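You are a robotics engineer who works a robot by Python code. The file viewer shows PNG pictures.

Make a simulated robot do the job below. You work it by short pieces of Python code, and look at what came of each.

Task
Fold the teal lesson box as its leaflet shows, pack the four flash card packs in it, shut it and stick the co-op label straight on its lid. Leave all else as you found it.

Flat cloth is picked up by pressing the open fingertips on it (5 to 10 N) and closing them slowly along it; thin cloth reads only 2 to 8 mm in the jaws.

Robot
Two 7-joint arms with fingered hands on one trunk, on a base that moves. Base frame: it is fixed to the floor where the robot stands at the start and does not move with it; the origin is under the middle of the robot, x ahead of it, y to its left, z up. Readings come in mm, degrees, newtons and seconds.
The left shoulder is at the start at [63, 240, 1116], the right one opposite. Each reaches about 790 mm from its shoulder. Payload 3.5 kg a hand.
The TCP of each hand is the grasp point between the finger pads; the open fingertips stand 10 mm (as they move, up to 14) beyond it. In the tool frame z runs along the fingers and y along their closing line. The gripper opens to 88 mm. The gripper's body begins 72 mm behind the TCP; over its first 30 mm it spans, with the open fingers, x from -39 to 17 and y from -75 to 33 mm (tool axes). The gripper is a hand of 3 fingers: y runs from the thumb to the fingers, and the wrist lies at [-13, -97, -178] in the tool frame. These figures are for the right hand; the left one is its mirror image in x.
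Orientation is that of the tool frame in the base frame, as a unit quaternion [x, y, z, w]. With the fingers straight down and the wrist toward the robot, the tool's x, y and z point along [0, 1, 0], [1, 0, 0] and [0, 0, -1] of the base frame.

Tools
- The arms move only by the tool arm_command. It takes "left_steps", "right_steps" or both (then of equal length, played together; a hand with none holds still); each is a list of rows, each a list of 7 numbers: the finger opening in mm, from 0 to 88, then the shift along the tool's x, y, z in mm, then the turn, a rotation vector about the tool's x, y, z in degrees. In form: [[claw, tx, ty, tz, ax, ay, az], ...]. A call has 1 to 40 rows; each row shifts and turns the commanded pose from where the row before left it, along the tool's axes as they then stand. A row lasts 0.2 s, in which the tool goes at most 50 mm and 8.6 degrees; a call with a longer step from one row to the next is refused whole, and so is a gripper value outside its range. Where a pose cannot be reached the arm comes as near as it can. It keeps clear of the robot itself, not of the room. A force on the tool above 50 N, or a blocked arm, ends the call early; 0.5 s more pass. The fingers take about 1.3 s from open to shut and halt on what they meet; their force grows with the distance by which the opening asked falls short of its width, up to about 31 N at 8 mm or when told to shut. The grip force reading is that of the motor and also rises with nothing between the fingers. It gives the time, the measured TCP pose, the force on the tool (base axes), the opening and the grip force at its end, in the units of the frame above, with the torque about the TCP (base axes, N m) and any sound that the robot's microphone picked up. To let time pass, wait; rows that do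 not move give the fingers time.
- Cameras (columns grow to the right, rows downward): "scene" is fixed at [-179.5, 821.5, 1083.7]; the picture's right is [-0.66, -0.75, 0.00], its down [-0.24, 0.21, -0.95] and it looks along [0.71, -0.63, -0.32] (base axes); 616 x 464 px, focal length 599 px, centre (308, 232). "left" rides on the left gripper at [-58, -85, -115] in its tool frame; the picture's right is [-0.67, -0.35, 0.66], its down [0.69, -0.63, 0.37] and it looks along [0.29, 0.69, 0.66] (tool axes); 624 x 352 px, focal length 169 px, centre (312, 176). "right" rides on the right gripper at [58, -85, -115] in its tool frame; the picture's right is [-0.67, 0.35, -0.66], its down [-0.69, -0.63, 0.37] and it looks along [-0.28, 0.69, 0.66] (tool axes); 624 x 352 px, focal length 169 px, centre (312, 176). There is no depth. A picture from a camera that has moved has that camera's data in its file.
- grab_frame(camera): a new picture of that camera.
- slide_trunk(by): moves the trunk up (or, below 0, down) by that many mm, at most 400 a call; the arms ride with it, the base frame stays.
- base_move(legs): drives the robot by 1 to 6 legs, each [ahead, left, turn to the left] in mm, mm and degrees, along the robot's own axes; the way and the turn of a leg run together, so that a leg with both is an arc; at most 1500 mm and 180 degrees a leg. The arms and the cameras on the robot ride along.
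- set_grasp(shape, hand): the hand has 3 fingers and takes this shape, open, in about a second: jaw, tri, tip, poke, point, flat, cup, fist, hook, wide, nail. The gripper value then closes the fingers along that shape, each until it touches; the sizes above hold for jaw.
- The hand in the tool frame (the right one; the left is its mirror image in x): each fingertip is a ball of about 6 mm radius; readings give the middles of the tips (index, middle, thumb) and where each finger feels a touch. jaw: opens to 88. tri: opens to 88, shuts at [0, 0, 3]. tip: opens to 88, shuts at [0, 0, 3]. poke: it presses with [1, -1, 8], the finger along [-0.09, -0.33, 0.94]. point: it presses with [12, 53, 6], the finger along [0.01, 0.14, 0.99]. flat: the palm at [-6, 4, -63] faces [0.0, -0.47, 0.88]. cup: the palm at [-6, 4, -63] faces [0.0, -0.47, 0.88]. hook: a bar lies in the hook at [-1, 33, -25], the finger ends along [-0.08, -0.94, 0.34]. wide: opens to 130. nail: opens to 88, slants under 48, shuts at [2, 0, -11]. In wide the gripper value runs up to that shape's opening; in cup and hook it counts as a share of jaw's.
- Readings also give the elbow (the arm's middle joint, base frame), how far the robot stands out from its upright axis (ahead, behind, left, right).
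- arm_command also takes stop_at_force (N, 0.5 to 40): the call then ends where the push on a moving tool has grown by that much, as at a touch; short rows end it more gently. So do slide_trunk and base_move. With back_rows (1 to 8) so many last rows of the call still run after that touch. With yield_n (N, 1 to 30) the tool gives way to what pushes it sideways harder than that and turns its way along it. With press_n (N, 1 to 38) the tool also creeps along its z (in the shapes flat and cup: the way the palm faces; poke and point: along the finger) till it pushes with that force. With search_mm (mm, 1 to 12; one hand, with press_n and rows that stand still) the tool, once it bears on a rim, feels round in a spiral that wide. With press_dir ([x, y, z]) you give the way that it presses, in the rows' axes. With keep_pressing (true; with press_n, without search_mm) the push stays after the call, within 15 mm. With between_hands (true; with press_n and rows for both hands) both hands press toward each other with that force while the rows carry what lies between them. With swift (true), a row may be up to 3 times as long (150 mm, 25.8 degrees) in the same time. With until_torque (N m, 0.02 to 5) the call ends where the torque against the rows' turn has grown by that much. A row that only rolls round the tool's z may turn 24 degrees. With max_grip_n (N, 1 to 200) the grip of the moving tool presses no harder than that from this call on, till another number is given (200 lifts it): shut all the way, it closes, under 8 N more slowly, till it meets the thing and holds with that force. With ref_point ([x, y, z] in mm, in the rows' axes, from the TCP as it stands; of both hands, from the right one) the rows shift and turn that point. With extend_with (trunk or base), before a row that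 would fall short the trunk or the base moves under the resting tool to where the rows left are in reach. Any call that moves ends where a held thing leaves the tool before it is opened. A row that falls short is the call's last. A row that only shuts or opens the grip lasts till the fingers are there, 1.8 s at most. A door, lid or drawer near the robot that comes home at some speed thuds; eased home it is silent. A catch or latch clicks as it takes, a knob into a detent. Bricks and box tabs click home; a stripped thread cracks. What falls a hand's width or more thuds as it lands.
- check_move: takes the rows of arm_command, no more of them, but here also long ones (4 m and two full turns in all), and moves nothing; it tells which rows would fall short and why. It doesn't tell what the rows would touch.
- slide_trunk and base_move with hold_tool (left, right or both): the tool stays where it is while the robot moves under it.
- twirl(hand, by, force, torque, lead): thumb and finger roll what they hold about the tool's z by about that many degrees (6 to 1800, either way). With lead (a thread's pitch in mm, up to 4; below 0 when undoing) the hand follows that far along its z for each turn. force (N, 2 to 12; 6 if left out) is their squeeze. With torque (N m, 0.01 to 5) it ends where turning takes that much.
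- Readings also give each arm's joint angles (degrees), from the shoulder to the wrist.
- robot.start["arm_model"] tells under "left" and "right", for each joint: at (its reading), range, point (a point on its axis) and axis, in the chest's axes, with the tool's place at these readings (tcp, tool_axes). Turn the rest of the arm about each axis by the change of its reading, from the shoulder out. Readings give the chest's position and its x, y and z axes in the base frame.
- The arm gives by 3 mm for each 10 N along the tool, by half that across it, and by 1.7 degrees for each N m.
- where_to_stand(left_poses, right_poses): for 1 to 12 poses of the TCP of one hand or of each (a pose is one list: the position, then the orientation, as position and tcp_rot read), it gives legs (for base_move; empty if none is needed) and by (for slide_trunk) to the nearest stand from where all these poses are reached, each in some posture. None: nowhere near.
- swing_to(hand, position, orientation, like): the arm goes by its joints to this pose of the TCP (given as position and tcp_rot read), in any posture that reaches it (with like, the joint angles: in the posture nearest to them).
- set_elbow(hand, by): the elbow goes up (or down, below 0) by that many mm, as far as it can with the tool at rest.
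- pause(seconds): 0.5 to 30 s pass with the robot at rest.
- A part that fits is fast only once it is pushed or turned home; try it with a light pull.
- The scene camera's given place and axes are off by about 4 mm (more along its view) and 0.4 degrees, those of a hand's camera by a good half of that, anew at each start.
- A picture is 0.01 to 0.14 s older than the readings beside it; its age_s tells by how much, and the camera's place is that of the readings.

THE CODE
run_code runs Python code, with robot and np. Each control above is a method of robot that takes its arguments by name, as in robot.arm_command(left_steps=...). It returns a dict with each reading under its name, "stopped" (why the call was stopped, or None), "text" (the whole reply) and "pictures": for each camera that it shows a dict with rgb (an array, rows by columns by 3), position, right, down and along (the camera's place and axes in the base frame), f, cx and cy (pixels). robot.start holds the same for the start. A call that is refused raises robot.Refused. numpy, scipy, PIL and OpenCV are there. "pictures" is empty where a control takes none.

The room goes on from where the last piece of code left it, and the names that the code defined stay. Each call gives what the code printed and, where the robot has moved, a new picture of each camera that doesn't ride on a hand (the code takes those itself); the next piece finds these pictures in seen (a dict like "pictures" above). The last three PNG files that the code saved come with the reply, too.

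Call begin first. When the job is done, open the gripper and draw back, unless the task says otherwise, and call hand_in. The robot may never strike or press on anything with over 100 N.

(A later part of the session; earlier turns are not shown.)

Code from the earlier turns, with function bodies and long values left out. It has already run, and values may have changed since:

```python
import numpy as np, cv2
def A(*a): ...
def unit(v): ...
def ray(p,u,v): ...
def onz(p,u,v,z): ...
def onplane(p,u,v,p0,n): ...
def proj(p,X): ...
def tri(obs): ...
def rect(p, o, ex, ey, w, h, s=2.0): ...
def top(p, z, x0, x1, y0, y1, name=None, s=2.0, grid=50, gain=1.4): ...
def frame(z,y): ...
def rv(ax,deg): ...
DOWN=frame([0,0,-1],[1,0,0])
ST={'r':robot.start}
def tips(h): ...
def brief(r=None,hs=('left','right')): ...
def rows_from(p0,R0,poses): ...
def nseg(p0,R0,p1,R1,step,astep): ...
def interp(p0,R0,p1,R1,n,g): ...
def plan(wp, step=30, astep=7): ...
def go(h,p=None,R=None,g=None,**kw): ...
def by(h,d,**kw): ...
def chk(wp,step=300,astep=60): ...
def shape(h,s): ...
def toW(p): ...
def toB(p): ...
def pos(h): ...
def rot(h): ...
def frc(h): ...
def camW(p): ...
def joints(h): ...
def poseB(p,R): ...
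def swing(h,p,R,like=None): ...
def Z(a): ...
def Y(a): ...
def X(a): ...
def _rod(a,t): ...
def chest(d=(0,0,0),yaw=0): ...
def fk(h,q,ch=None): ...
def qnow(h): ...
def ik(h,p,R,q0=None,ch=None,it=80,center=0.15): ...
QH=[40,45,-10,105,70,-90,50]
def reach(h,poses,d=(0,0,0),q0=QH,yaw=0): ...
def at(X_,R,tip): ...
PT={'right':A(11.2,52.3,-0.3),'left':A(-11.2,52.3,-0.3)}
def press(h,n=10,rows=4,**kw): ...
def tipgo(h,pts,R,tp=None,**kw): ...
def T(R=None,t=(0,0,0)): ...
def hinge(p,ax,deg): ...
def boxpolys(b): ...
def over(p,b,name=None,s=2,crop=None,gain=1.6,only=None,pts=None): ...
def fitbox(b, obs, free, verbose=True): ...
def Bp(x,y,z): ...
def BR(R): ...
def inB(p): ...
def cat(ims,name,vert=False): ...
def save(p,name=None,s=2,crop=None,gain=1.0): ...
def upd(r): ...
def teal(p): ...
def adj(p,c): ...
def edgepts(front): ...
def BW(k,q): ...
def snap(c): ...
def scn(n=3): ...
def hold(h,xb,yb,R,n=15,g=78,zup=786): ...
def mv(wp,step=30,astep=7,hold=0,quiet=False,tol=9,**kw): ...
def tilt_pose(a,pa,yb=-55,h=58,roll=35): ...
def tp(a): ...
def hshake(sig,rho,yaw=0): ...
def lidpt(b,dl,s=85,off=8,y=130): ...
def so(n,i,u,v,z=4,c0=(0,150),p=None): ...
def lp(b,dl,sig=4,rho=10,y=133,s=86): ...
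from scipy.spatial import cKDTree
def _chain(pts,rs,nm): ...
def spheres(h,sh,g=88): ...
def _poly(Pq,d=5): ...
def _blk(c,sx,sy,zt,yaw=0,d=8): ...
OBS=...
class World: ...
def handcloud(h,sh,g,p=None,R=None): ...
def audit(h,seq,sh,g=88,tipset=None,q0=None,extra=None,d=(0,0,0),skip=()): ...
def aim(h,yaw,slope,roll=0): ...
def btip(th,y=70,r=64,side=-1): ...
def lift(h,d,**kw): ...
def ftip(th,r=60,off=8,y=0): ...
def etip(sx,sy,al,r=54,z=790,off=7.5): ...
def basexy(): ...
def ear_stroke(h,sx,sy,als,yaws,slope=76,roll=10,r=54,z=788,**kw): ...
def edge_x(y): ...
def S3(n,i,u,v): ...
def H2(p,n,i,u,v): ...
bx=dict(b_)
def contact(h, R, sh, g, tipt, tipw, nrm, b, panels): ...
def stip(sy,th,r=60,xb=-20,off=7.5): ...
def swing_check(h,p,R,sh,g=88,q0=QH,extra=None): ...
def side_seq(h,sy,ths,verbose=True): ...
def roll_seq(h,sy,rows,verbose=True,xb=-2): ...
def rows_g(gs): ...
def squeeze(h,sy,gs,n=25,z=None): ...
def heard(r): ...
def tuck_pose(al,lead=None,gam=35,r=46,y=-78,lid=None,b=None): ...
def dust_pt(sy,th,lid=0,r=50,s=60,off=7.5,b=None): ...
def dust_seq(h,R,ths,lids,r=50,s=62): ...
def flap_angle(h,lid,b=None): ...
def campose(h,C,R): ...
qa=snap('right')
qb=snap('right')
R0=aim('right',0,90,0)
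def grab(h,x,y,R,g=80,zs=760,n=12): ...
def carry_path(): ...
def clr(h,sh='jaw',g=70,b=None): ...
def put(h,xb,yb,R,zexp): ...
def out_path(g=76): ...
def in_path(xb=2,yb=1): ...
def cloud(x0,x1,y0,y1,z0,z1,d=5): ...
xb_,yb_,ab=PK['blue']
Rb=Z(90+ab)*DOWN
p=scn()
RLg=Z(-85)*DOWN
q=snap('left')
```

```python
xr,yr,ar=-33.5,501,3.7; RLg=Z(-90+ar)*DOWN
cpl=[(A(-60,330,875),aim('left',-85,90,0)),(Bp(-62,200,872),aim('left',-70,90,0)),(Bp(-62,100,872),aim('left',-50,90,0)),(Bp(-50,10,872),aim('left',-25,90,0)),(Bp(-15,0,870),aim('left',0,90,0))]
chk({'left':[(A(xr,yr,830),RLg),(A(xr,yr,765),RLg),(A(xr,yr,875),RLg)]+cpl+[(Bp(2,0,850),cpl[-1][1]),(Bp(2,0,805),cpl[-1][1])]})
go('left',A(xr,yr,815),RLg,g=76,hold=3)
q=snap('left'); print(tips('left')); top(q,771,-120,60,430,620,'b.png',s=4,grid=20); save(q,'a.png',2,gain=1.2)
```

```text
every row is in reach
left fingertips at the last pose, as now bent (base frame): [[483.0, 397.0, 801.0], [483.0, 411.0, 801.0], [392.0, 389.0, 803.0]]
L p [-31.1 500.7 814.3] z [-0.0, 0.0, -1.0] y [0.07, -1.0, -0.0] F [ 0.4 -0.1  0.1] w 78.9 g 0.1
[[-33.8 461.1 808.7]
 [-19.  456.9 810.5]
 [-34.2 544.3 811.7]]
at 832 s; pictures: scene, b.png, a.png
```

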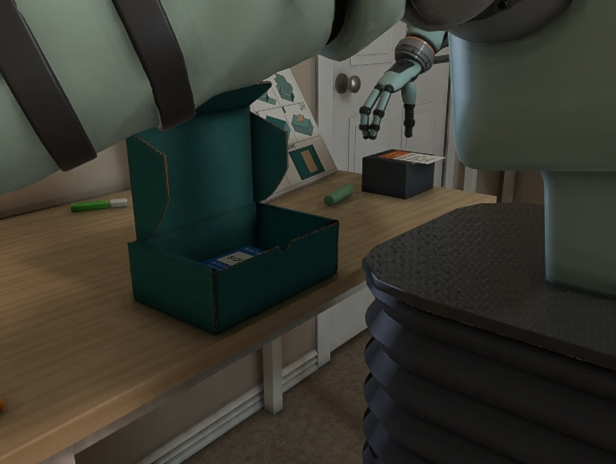

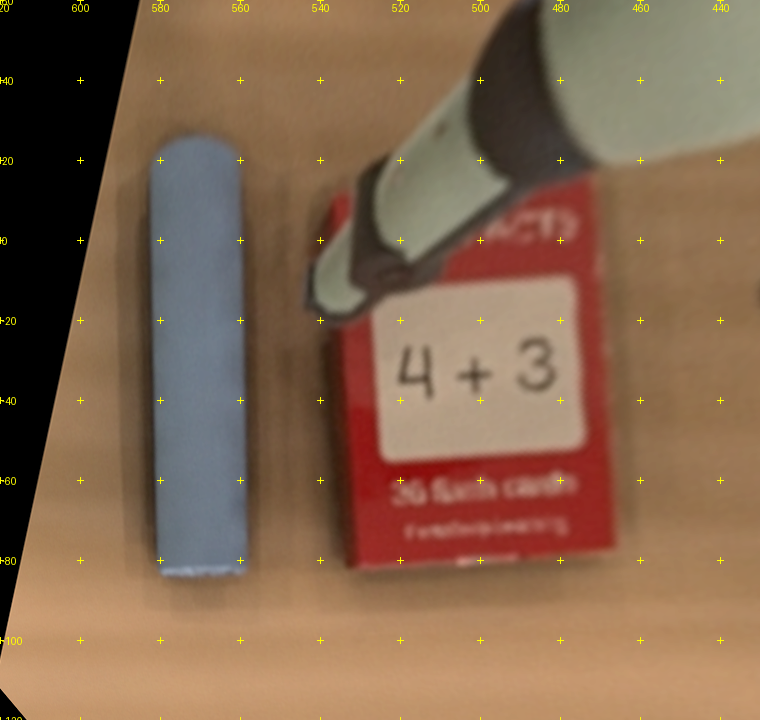

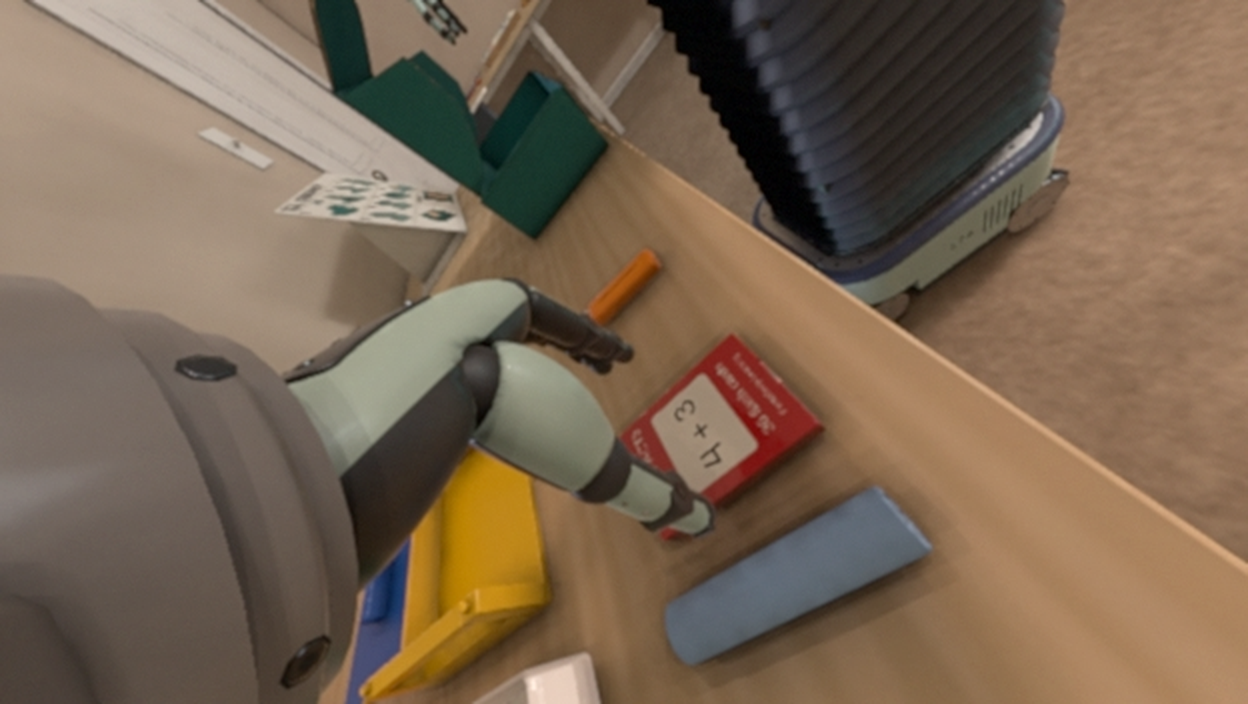

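```python
grab('left',-33,500,RLg,g=76)
go('left',A(-33,497,795),RLg,step=7,quiet=True); go('left',A(-40,470,860),RLg,step=15,hold=2)
q=snap('left'); save(q,'a.png',2,gain=1.2)
```

```text
STOPPED: stopped in row 8 (left hand): the force on the tool changed by as much as was asked; the commanded pose now lies on the row's line, as far along as the tool got
   left_touch : [[-5.1, 33.7, 0.0], None, [-0.5, -35.1, 4.9]]
L p [-30.5 497.4 769.7] z [0.0, -0.01, -1.0] y [0.06, -1.0, 0.01] F [0.4 0.6 1.6] w 75.3 g 10.7
   off left [ 2.5 -2.6  9.7] 0.4
touch [-30.5 497.4 769.7] [765.4 767.3 765. ]
STOPPED: stopped in row 2 (left hand): the held thing left the tool; the commanded pose is now the measured one
L p [-34.3 499.9 769.4] z [0.0, -0.01, -1.0] y [0.06, -1.0, 0.01] F [-0.1  0.  -1. ] w 79.8 g 0.1
   left_touch : [[-4.9, 32.6, -0.2], [9.4, 31.8, 4.6], [-0.5, -30.6, 2.3]]
L p [-34.3 499.9 769.4] z [0.0, -0.01, -1.0] y [0.06, -1.0, 0.01] F [ 0.7  0.  -0.2] w 69.0 g 11.8
[[-36.7 460.9 764.5]
 [-22.8 464.2 765.3]
 [-38.2 536.2 766.1]]
   left_touch : [[-5.9, 33.4, -0.8], [9.3, 31.7, 2.5], [0.7, -32.6, 2.9]]
L p [-41.8 469.7 862.7] z [0.0, -0.0, -1.0] y [0.06, -1.0, 0.0] F [-0.4  0.5 -0.4] w 69.3 g 11.8
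   off left [-1.8 -0.3  2.7] 0.3
at 841 s; pictures: scene, a.png
```

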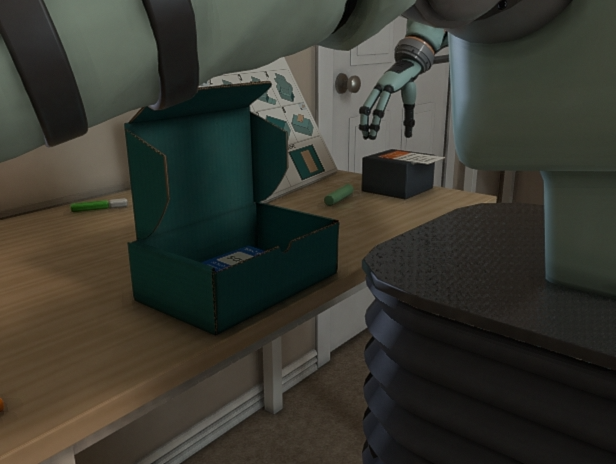

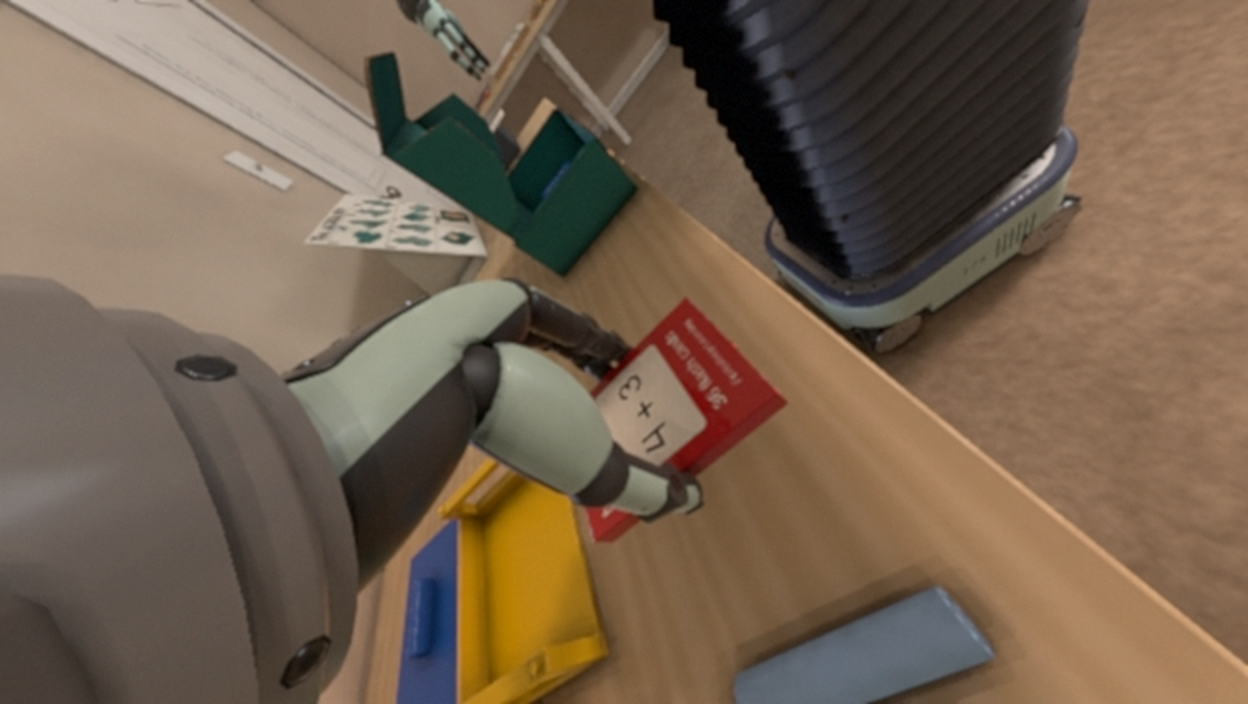

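```python
L0=cpl[-1][1]
for p,R in cpl:
    go('left',p,R,quiet=True); print(pos('left'),qnow('left'),clr('left',g=64))
go('left',Bp(1,0,850),L0,hold=1); print(clr('left',g=64))
q=snap('left'); over(q,bx,'a.png',2,gain=2)
```

```text
[-59.6 328.9 873.8] [ 18.7  71.4 -13.  104.1 131.5 -89.4 -39.3] (88.0, 'thumb', 'marker')
[-91.9 224.5 871.2] [ 17.8  68.1 -18.3 126.6 103.9 -73.5  -6.8] (50.0, 'index', 'sl')
[-87.2 122.4 872.7] [ 30.9  52.9 -34.5 135.5  74.1 -85.9  42.6] (28.0, 'thumb', 'sl')
[-75.8  31.  871. ] [  40.4   29.6  -47.9  131.    60.1 -117.4   88. ] (24.0, 'thumb', 'f')
[-42.7  23.4 870.9] [  40.1   15.9  -45.   121.5   58.8 -142.3  114. ] (34.0, 'thumb', 'f')
   left_touch : [[-4.6, 32.8, -0.2], [8.6, 31.8, 2.3], [0.5, -32.6, 2.6]]
L p [-27.2  23.8 848.5] z [0.01, 0.0, -1.0] y [1.0, 0.0, 0.01] F [ 0.4 -0.1 -0.5] w 69.4 g 12.0
(28.0, 'middle', 'lid')
at 849 s; pictures: scene, a.png
```

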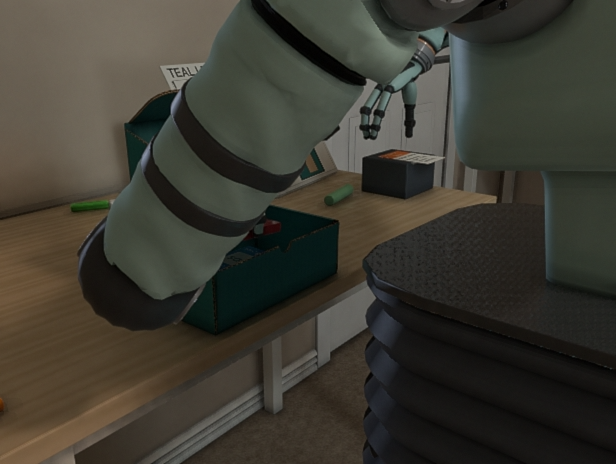

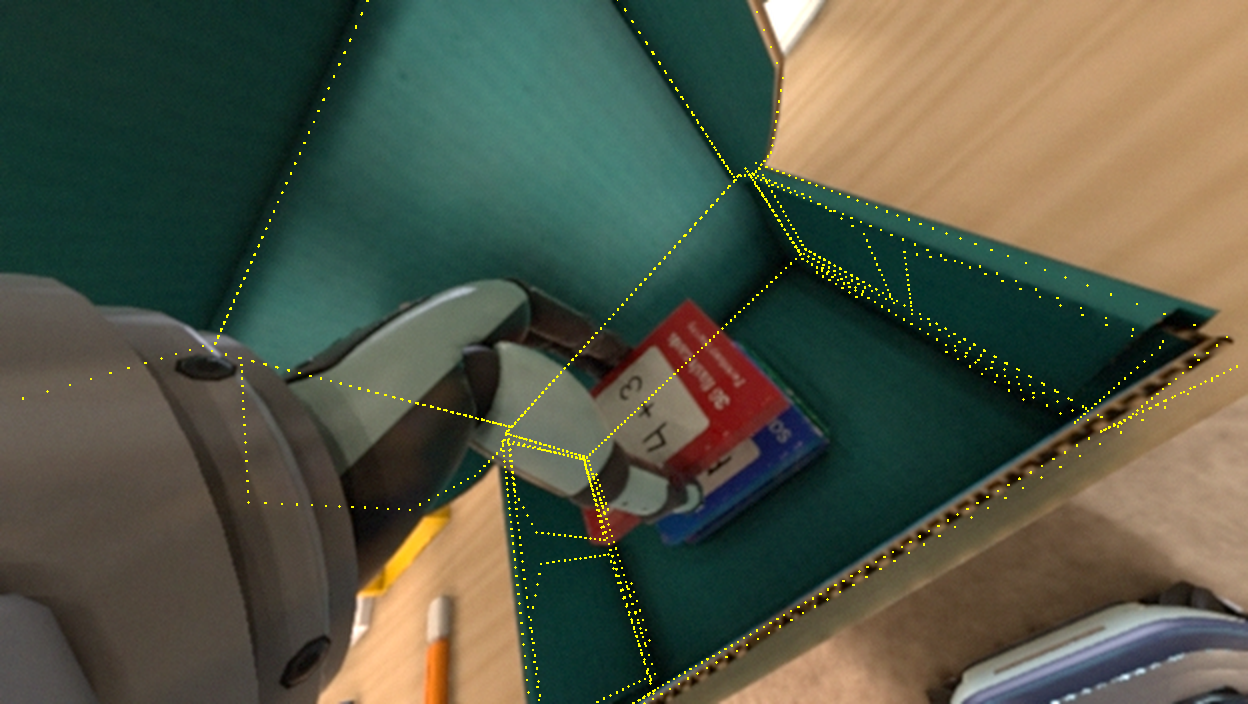

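```python
go('left',Bp(2,0,818),L0,step=10,hold=1,quiet=True); print(clr('left',g=64),ST['r']['left_elbow'])
go('left',Bp(2,0,800),L0,stop_at_force=2,step=2,quiet=True)
print('set at',inB(pos('left')),frc('left'))
go('left',g=84,hold=4)
go('left',Bp(0,0,850),L0,g=84,step=15,quiet=True)
go('left',Bp(-15,0,872),L0,g=84,hold=1,quiet=True)
q=snap('left'); top(q,807,-120,70,-100,150,'a.png',s=3,grid=20,gain=2)
mv({'left':[(p,R,84) for p,R in cpl[::-1][1:]]},quiet=True)
go('left',A(-40,300,950),aim('left',-70,85,0),quiet=True)
upd(robot.set_elbow(hand='left',by=200)); print(qnow('left'))
p=scn(); over(p,bx,'b.png',3,crop=(60,40,400,350))
```

```text
(15.0, 'middle', 'pile') [215.3, 643.7, 918.5]
STOPPED: stopped in row 7 (left hand): the force on the tool changed by as much as was asked; the commanded pose now lies on the row's line, as far along as the tool got
   left_touch : [[-4.6, 31.9, -1.9], [8.5, 32.0, 3.0], [-0.1, -32.1, 3.3]]
L p [-22.9  24.3 810. ] z [-0.0, -0.0, -1.0] y [1.0, 0.01, -0.0] F [-0.4  0.6 -0.7] w 69.3 g 11.6
   off left [ 2.1  1.3 10. ] 0.4
set at [  4.1   1.3 810. ] [-0.4  0.6 -0.7]
L p [-22.9  24.2 810.1] z [-0.0, -0.0, -1.0] y [1.0, 0.01, -0.0] F [-0.4  0.1 -0.5] w 81.0 g 0.2
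[ 118.3   96.  -133.8  112.3  163.   -41.3  -68.4]
at 864 s; pictures: scene, a.png, b.png
```

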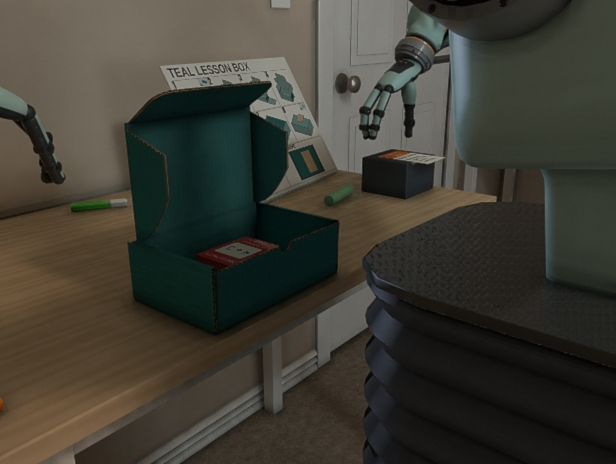

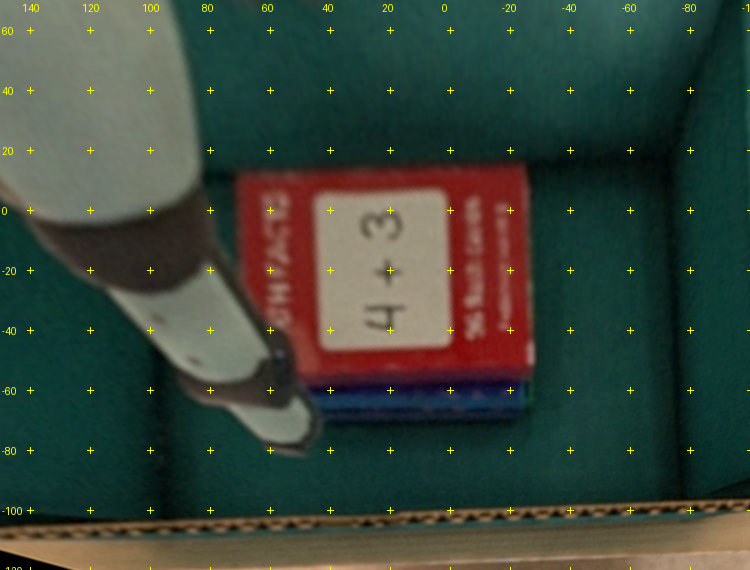

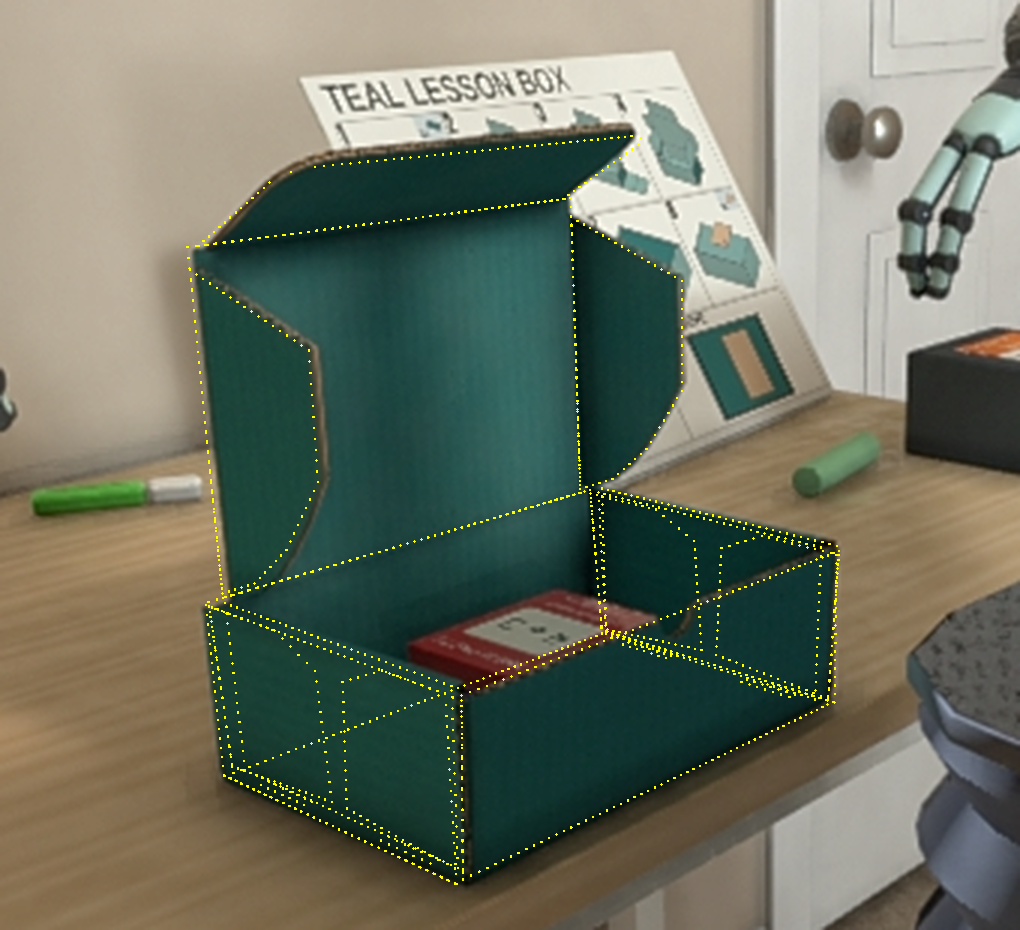

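```python
OBS['pile']=cloud(-58,12,-25,72,763,809); OBS.pop('red',None)
Rs=aim('right',80,45,0)
ps_=campose('right',Bp(-40,-320,900),Rs); print(ps_)
audit('right',[(ps_,Rs,bx)],'jaw',88,q0=qnow('right')); chk({'right':[(ps_,Rs)]})
go('right',ps_,Rs,g=88,hold=2)
qs=snap('right')
bx.update(yaw=2.0)
over(qs,bx,'a.png',4,crop=(80,0,420,300),gain=1.5)
save(qs,'b.png',4,crop=(80,0,420,300),gain=1.8)
```

```text
[  15.7 -167.6  878.8]
[  16 -168  879] q [ 49  66 -65  88 -18  55  49] err 0 0 elbz 1061 (40.0, 'index', 'dr')
every row is in reach
right fingertips at the last pose, as now bent (base frame): [[498.0, 247.0, 909.0], [512.0, 246.0, 908.0], [501.0, 185.0, 846.0]]
R p [  16.6 -165.7  881.1] z [0.12, 0.7, -0.7] y [0.12, 0.7, 0.71] F [-0.2 -0.4 -0.5] w 83.3 g 0.1
   off right [0.9 1.9 2.3] 0.2
at 866 s; pictures: scene, a.png, b.png
```

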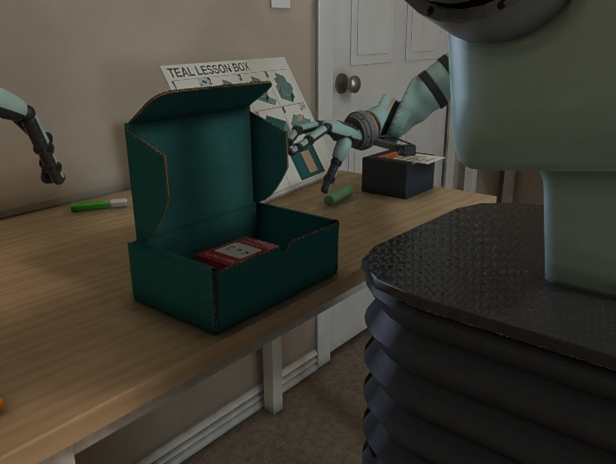

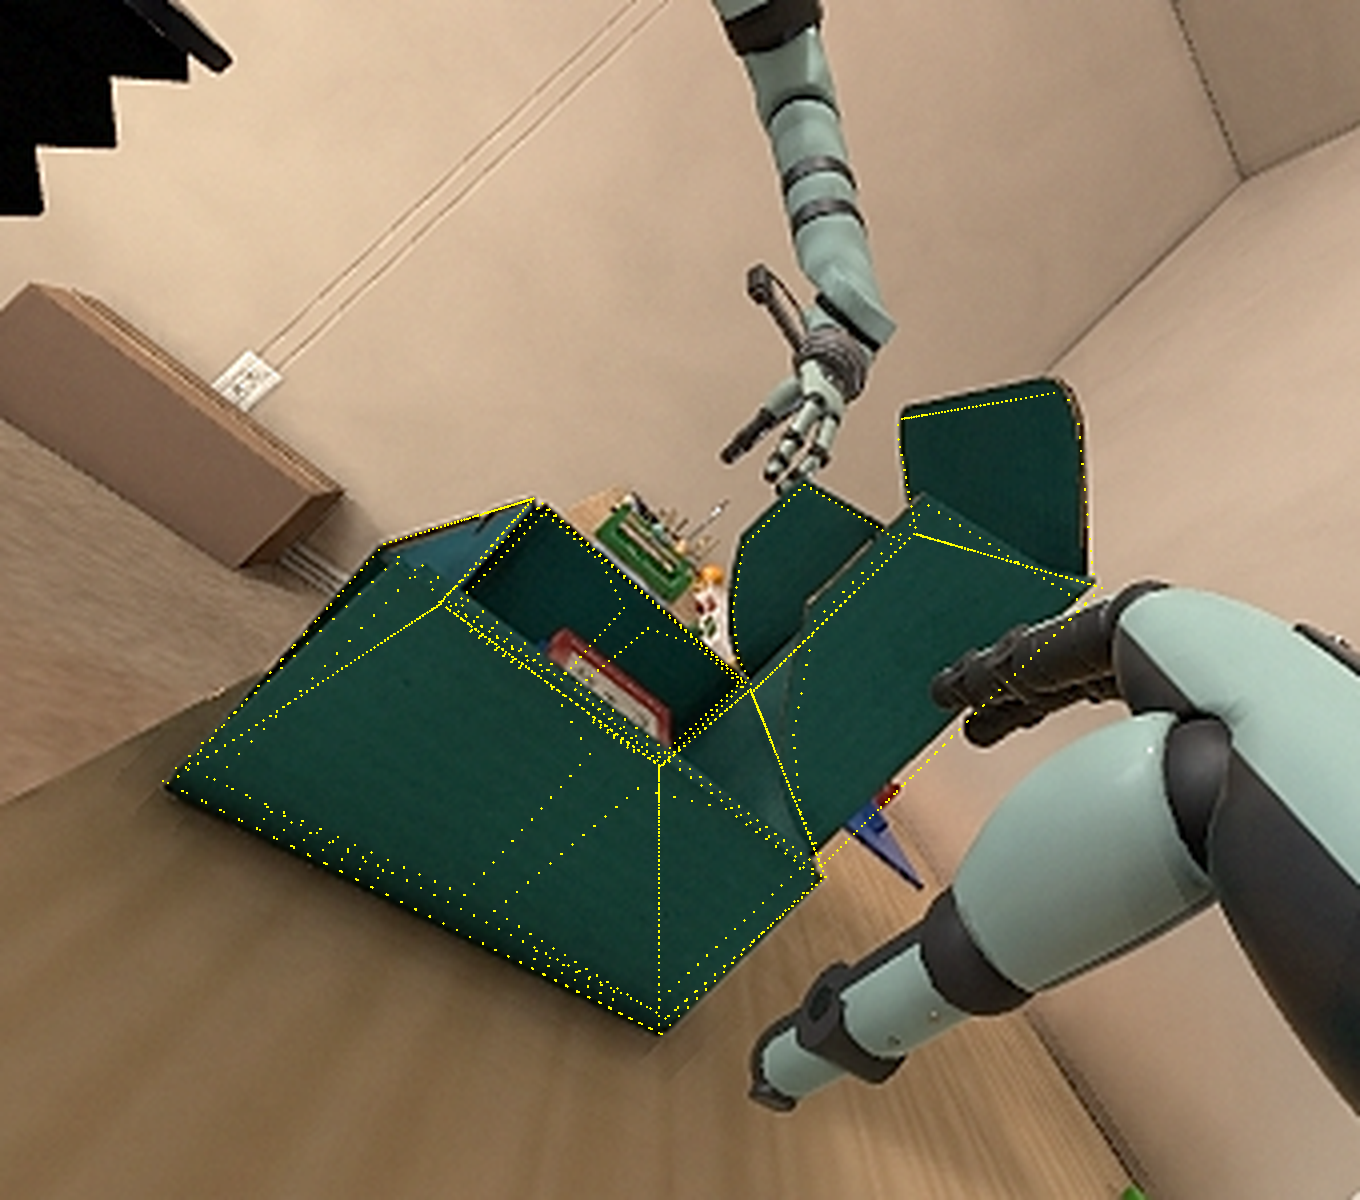

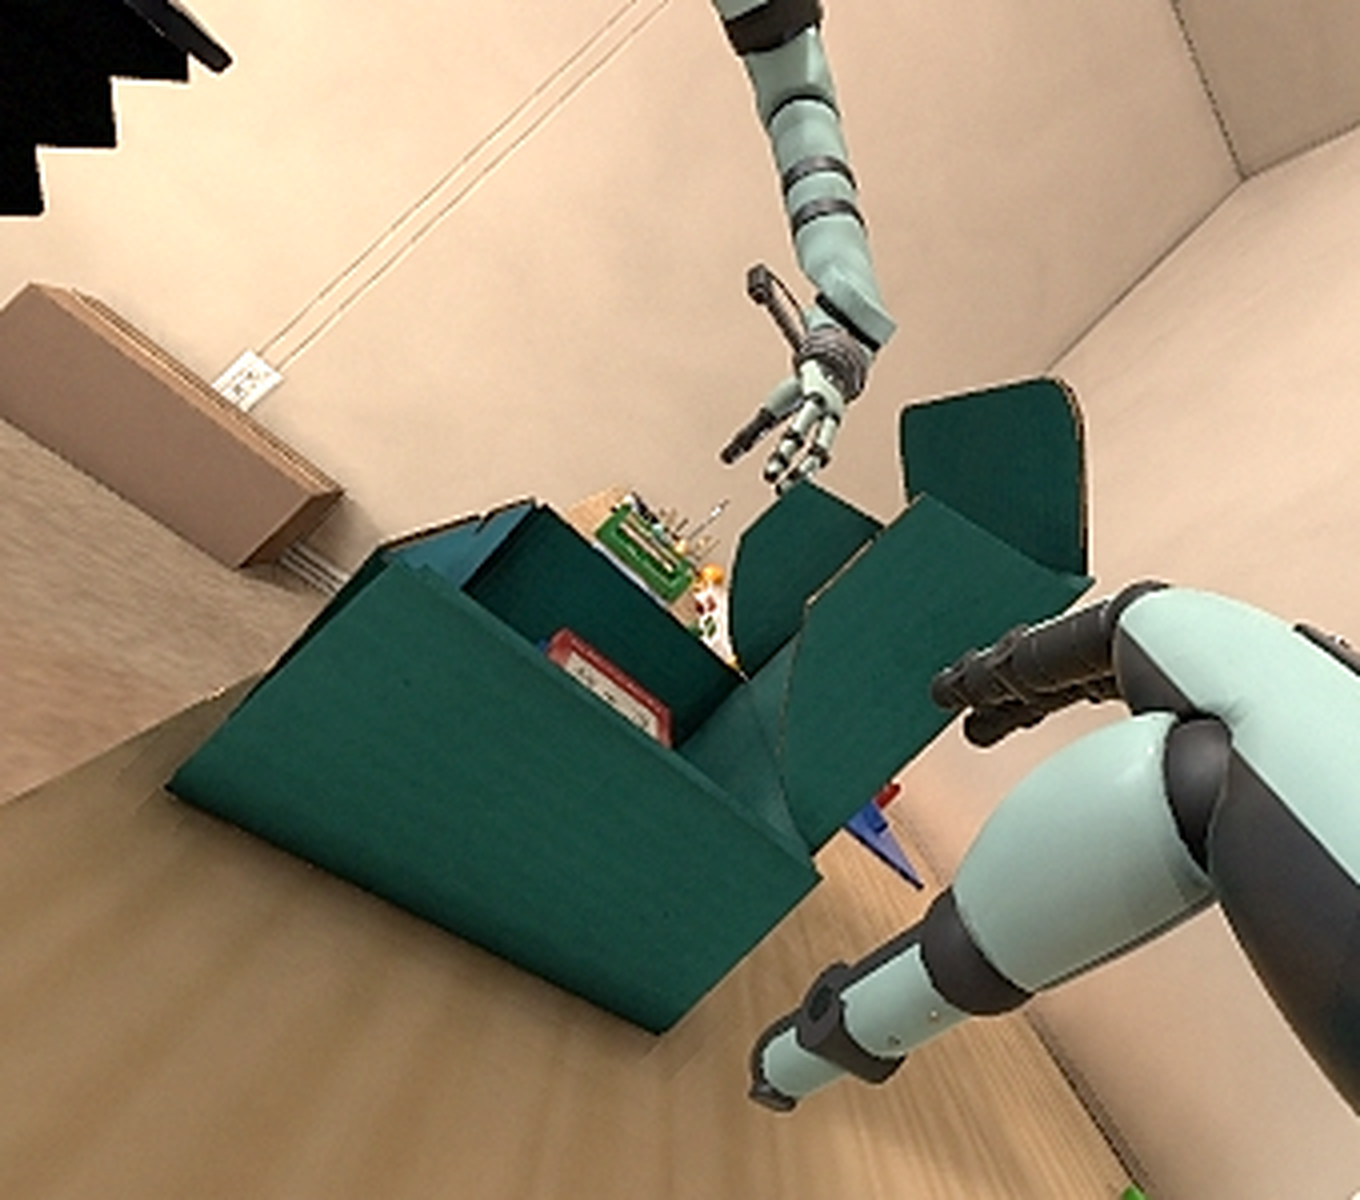

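```python
bx.update(yaw=2.0,b=89,lid=1,tuck=60,dl=91,dr=89)
over(qs,bx,'a.png',4,crop=(80,60,420,300),gain=1.5)
over(qa,bx,'b.png',3,crop=(0,0,400,352),gain=1.6); over(qb,bx,'c.png',3,crop=(60,100,460,352),gain=1.6)
```

```text
at 866 s; pictures: a.png, b.png, c.png
```

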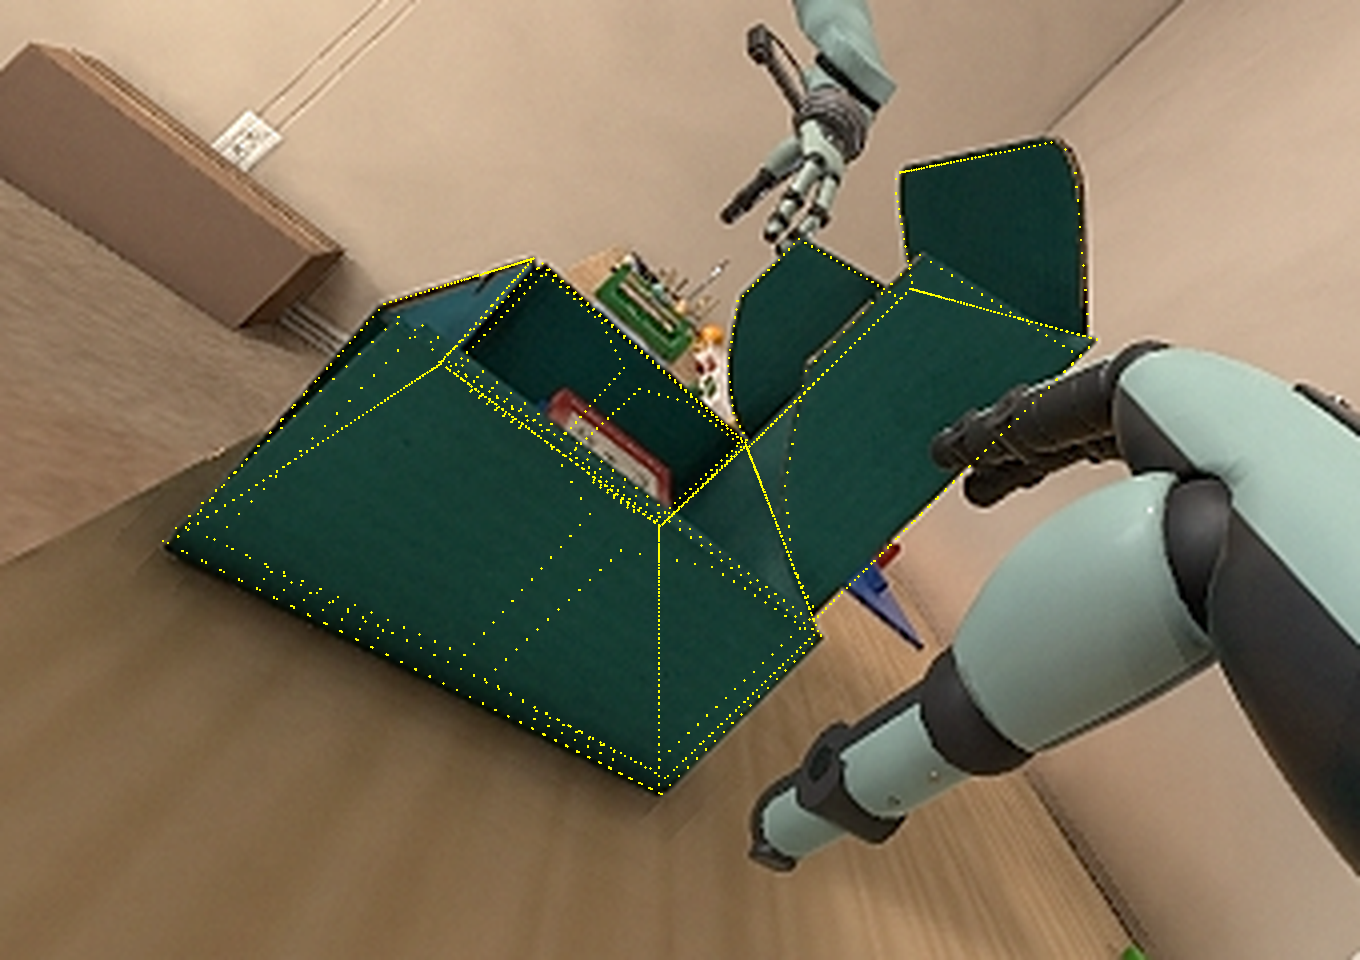

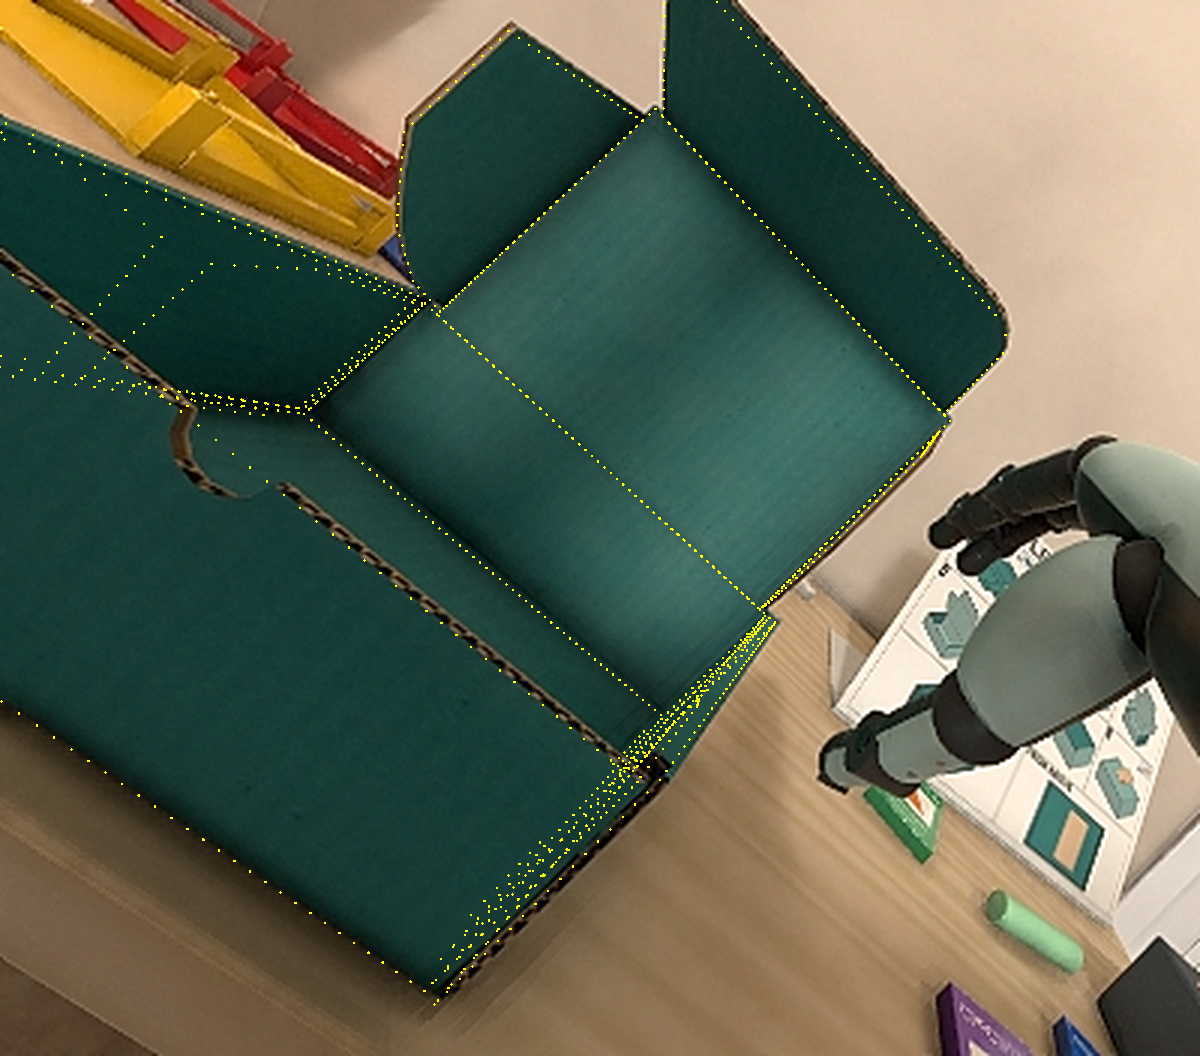

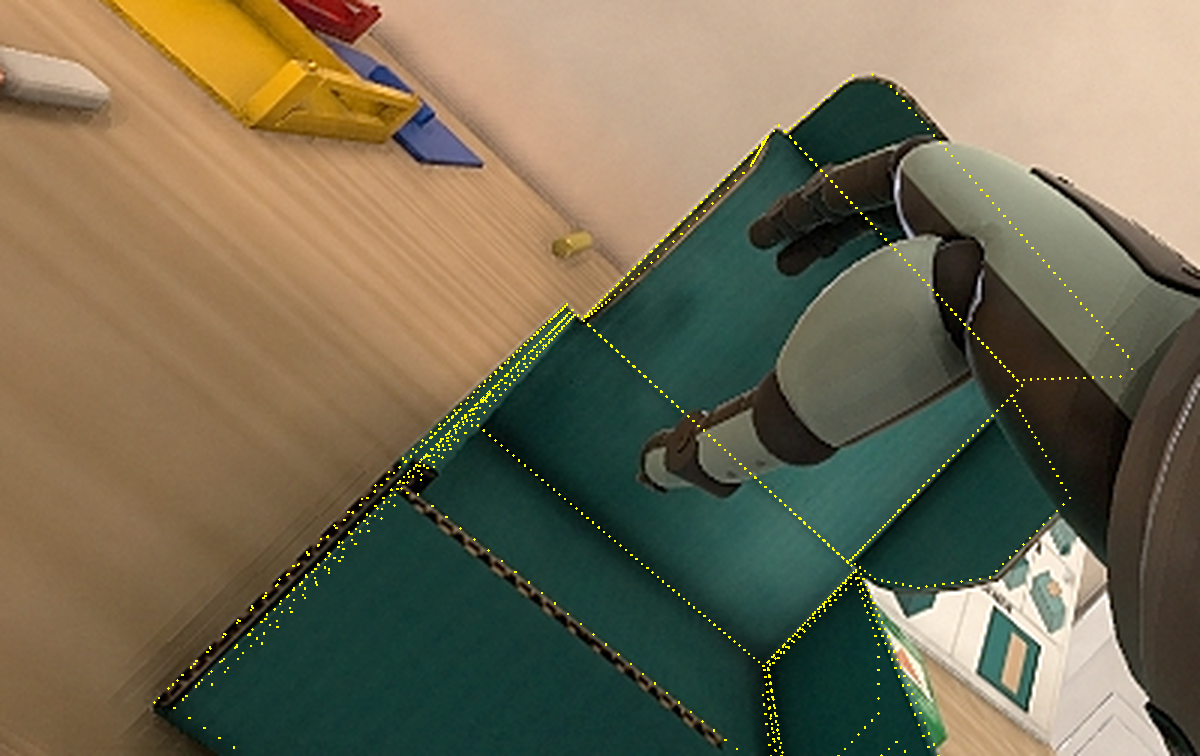

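```python
bx.update(dl=92,dr=87)
def hingeB(b): return A(74.5,0,761.5)+77*A(np.cos(np.radians(b)),0,np.sin(np.radians(b)))
def shut_state(psi,th,b=None):
    b=bx['b'] if b is None else b
    return {**bx,'b':b,'lid':180-psi-b,'tuck':th}
def tuck_pt(psi,th,r,y=0,off=7.5,b=None):
    b=bx['b'] if b is None else b
    c=hingeB(b)+147*A(-np.cos(np.radians(psi)),0,np.sin(np.radians(psi))); al=np.radians(psi-th)
    return c+r*A(-np.cos(al),0,np.sin(al))+off*A(np.sin(al),0,np.cos(al))+A(0,y,0)
def close_seq(R,stages,r0=56,y=0):
    out=[]
    for psi,th,off in stages:
        r=r0+6*np.radians(psi-th-30)
        out.append((at(Bp(*tuck_pt(psi,th,r,y,off)),R,PT['left']),R,shut_state(psi,th)))
    return out
stages=[(90,60,30),(90,60,7.5),(84,68,7.5),(72,75,7.5),(58,78,7.5),(46,82,7.5),(38,90,7.5),(32,98,7.5),(27,100,7.5),(20,100,7.5)]
for psi,th,_ in stages[1:]: print(psi,th,'tip',tuck_pt(psi,th,69,0,0))
for yaw,sl,ro in [(-55,50,0),(-60,55,15),(-45,55,0)]:
    R=aim('left',yaw,sl,ro); sq=close_seq(R,stages); print(yaw,sl,ro)
    audit('left',sq,'point',88,q0=QH); chk({'left':[(s[0],s[1]) for s in sq]})
```

```text
90 60 tip [  16.1    0.  1020. ]
84 68 tip [  -5.8    0.  1003.7]
72 75 tip [-38.5   0.  974.7]
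58 78 tip [-66.9   0.  939.6]
46 82 tip [-82.1   0.  903.7]
38 90 tip [-82.5   0.  874.6]
32 98 tip [-76.9   0.  853.4]
27 100 tip [-75.3   0.  839.2]
20 100 tip [-74.3   0.  820.8]
-55 50 0
[   0   63 1006] q [ 32  47 -23 129  65 -46  20] err 0 0 elbz 966 (-0.0, 'middle', 'tuck')
[-11  63 986] q [ 30  51 -29 130  58 -39  23] err 0 0 elbz 976 (-5.0, 'middle', 'tuck')
[-32  62 973] q [ 27  53 -30 133  52 -37  26] err 0 0 elbz 974 (-5.0, 'middle', 'tuck')
[-65  61 949] q [ 20  52 -31 137  45 -36  26] err 0 0 elbz 958 (-7.0, 'middle', 'tuck')
[-95  60 919] q [ 12  50 -33 139  37 -32  23] err 0 0 elbz 944 (-6.0, 'middle', 'tuck')
[-113   59  888] q [  7  50 -36 137  31 -27  20] err 0 0 elbz 937 (-4.0, 'middle', 'tuck')
[-117   59  862] q [  6  49 -39 134  27 -22  18] err 0 0 elbz 935 (0.0, 'middle', 'tuck')
[-117   59  844] q [  6  49 -41 131  24 -18  17] err 0 0 elbz 933 (1.0, 'middle', 'tuck')
[-118   59  830] q [  5  48 -42 128  22 -15  17] err 0 0 elbz 931 (2.0, 'index', 'tuck')
[-120   59  813] q [  5  48 -44 125  20 -12  16] err 0 0 elbz 928 (-4.0, 'middle', 'f')
every row is in reach
left fingertips at the last pose, as now bent (base frame): [[361.0, 389.0, 839.0], [371.0, 398.0, 839.0], [313.0, 445.0, 778.0]]
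-60 55 15
[ -10   60 1009] q [ 34  47 -24 133  61 -59  43] err 0 0 elbz 971 (-2.0, 'middle', 'tuck')
[-22  60 989] q [ 32  50 -28 134  55 -54  45] err 0 0 elbz 974 (-6.0, 'middle', 'tuck')
[-43  59 976] q [ 28  50 -29 138  50 -53  46] err 0 0 elbz 965 (-5.0, 'middle', 'tuck')
[-75  58 952] q [ 11  24 -16 141  59 -72  23] err 0 0 elbz 870 (-6.0, 'middle', 'tuck')
[-105   57  922] q [  -5  -20   -1  141   71 -102   -9] err 4 1 elbz 865 (-3.0, 'middle', 'tuck')
[-123   56  891] q [ -8  16 -17 141  57 -64   1] err 0 0 elbz 859 (2.0, 'index', 'tuck')
[-128   56  866] q [ -3  35 -30 138  40 -42  16] err 0 0 elbz 893 (2.0, 'index', 'tuck')
[-127   56  847] q [ -1  40 -35 135  31 -35  23] err 0 0 elbz 905 (2.0, 'index', 'tuck')
[-128   56  833] q [  0  42 -38 133  26 -31  26] err 0 0 elbz 911 (2.0, 'index', 'tuck')
[-130   56  816] q [  1  43 -40 130  21 -27  28] err 0 0 elbz 912 (0.0, 'middle', 'f')
every row is in reach
left fingertips at the last pose, as now bent (base frame): [[360.0, 389.0, 839.0], [368.0, 400.0, 836.0], [295.0, 436.0, 786.0]]
-45 55 0
[  -9   62 1009] q [ 34  45 -25 136  52 -64  44] err 0 0 elbz 962 (-0.0, 'middle', 'tuck')
[-20  61 990] q [ 31  46 -28 137  47 -61  45] err 0 0 elbz 959 (-6.0, 'middle', 'tuck')
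[-41  61 977] q [ 27  45 -29 140  43 -61  45] err 0 0 elbz 947 (-5.0, 'middle', 'tuck')
[-73  60 953] q [   3  -20   -1  141   63 -101  -10] err 8 1 elbz 863 (-4.0, 'middle', 'tuck')
[-103   59  923] q [ -9 -20  -5 141  63 -92 -21] err 12 2 elbz 868 (-0.0, 'middle', 'tuck')
[-121   58  891] q [-19 -20  -8 141  63 -85 -30] err 5 1 elbz 880 (2.0, 'index', 'tuck')
[-126   58  866] q [ -7  29 -29 140  32 -45  10] err 0 0 elbz 881 (2.0, 'index', 'tuck')
[-125   58  847] q [ -4  36 -35 137  21 -38  20] err 0 0 elbz 894 (2.0, 'index', 'tuck')
[-126   58  834] q [ -3  38 -38 135  14 -34  26] err 0 0 elbz 901 (2.0, 'index', 'tuck')
[-128   58  816] q [ -2  40 -40 132   8 -30  30] err 0 0 elbz 903 (2.0, 'index', 'tuck')
left hand would fall short: row 5 (row 5: the arm would meet the robot's body; short by 26.0 mm and 0.0 degrees; another posture of the arm reaches the last pose; with extend_with the robot looks for a place from which the rows are in reach)
left fingertips at the last pose, as now bent (base frame): [[360.0, 389.0, 839.0], [368.0, 401.0, 839.0], [298.0, 439.0, 785.0]]
at 866 s; pictures: scene
```

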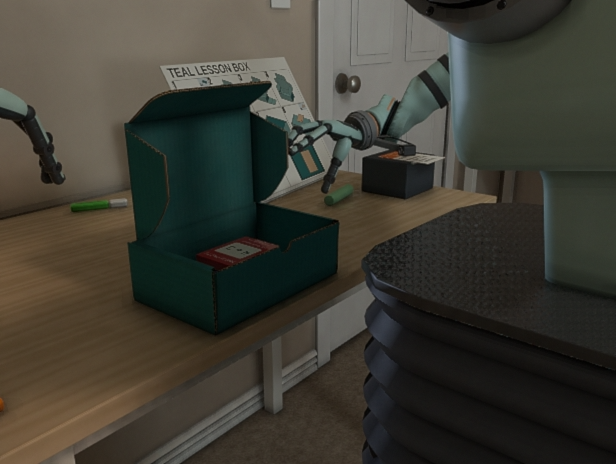

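```python
def minclear(h,sq,sh='point',g=88,skipnames=('index',)):
    C,r,nm=spheres(h,sh,g); nm=np.array(nm); out=[]
    for p,R,b in sq:
        t=cKDTree(np.vstack([_poly(P_,3) for n,P_ in boxpolys(b).items() if not n.startswith('slot')])); Cw=R.apply(C)+p
        d=t.query(Cw)[0]-r-1.5; m=~np.isin(nm,skipnames); i=np.argmin(np.where(m,d,1e9))
        out.append('%d%s/%d'%(d[i],nm[i][0],d[~m].min()))
    return out
for yaw,sl,ro in [(-60,70,0),(-70,70,0),(-60,80,0),(-70,65,-20),(-70,70,25),(-60,60,-30)]:
    R=aim('left',yaw,sl,ro); sq=close_seq(R,stages); print(yaw,sl,ro,minclear('left',sq[1:]))
bq=shut_state(46,82)
for yaw,sl,ro in [(98,45,22),(110,45,22),(100,60,10),(95,70,0),(100,60,35),(85,70,0)]:
    R=aim('right',yaw,sl,ro)
    for yy in (-70,-90):
        p=at(Bp(84,yy,822),R,PT['right']); q_,e,a,_=ik('right',p,R,qnow('right'))
        print(yaw,sl,ro,yy,minclear('right',[(p,R,bq),(p,R,shut_state(25,100))]),np.round(q_),round(e))
```

```text
-60 70 0 ['-4m/0', '-2m/0', '1m/0', '5m/0', '4m/0', '2m/0', '1m/0', '0m/0', '0m/0']
-70 70 0 ['0m/0', '0m/0', '1m/0', '1m/0', '0m/0', '-2m/0', '-5m/0', '-6m/0', '-7m/0']
-60 80 0 ['4m/0', '7m/0', '11m/0', '11m/0', '8m/0', '5m/0', '2m/0', '0m/0', '0m/0']
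-70 65 -20 ['-1t/0', '0t/0', '0m/0', '-5m/0', '-7m/0', '-7m/0', '-8m/0', '-8m/0', '-9p/0']
-70 70 25 ['-4m/0', '-2m/0', '3m/0', '6m/0', '8m/0', '8m/0', '8m/0', '7m/0', '5m/0']
-60 60 -30 ['-4t/0', '-2t/0', '-1m/0', '-5m/0', '-7m/0', '-8m/0', '-8m/0', '-9m/0', '-9m/0']
98 45 22 -70 ['-7t/1', '-7t/1'] [ 55.  36. -68.  51. -33.  70.  59.] 0
98 45 22 -90 ['0t/1', '0t/1'] [ 54.  37. -67.  49. -35.  74.  57.] 0
110 45 22 -70 ['-3t/1', '-3t/1'] [ 64.  18. -69.  11. -53. 108.  40.] 3
110 45 22 -90 ['2t/1', '2t/1'] [ 65.  18. -70.   7. -55. 113.  36.] 4
100 60 10 -70 ['-2t/1', '-2t/1'] [ 63.  36. -71.  50. -48.  74.  59.] 0
100 60 10 -90 ['1t/1', '1t/1'] [ 63.  38. -71.  49. -49.  77.  57.] 0
95 70 0 -70 ['0t/1', '0t/1'] [ 68.  39. -75.  57. -54.  68.  64.] 0
95 70 0 -90 ['2t/1', '2t/1'] [ 67.  41. -75.  56. -55.  71.  62.] 0
100 60 35 -70 ['-8t/0', '-8t/0'] [ 65.  50. -85.  77. -21.  36.  83.] 0
100 60 35 -90 ['-3t/0', '-3t/0'] [ 63.  52. -83.  76. -24.  40.  83.] 0
85 70 0 -70 ['-7t/0', '-7t/0'] [ 68.  46. -80.  71. -45.  49.  76.] 0
85 70 0 -90 ['-1t/0', '-1t/0'] [ 66.  48. -78.  70. -46.  52.  74.] 0
at 866 s; pictures: none, as the robot has not moved
```

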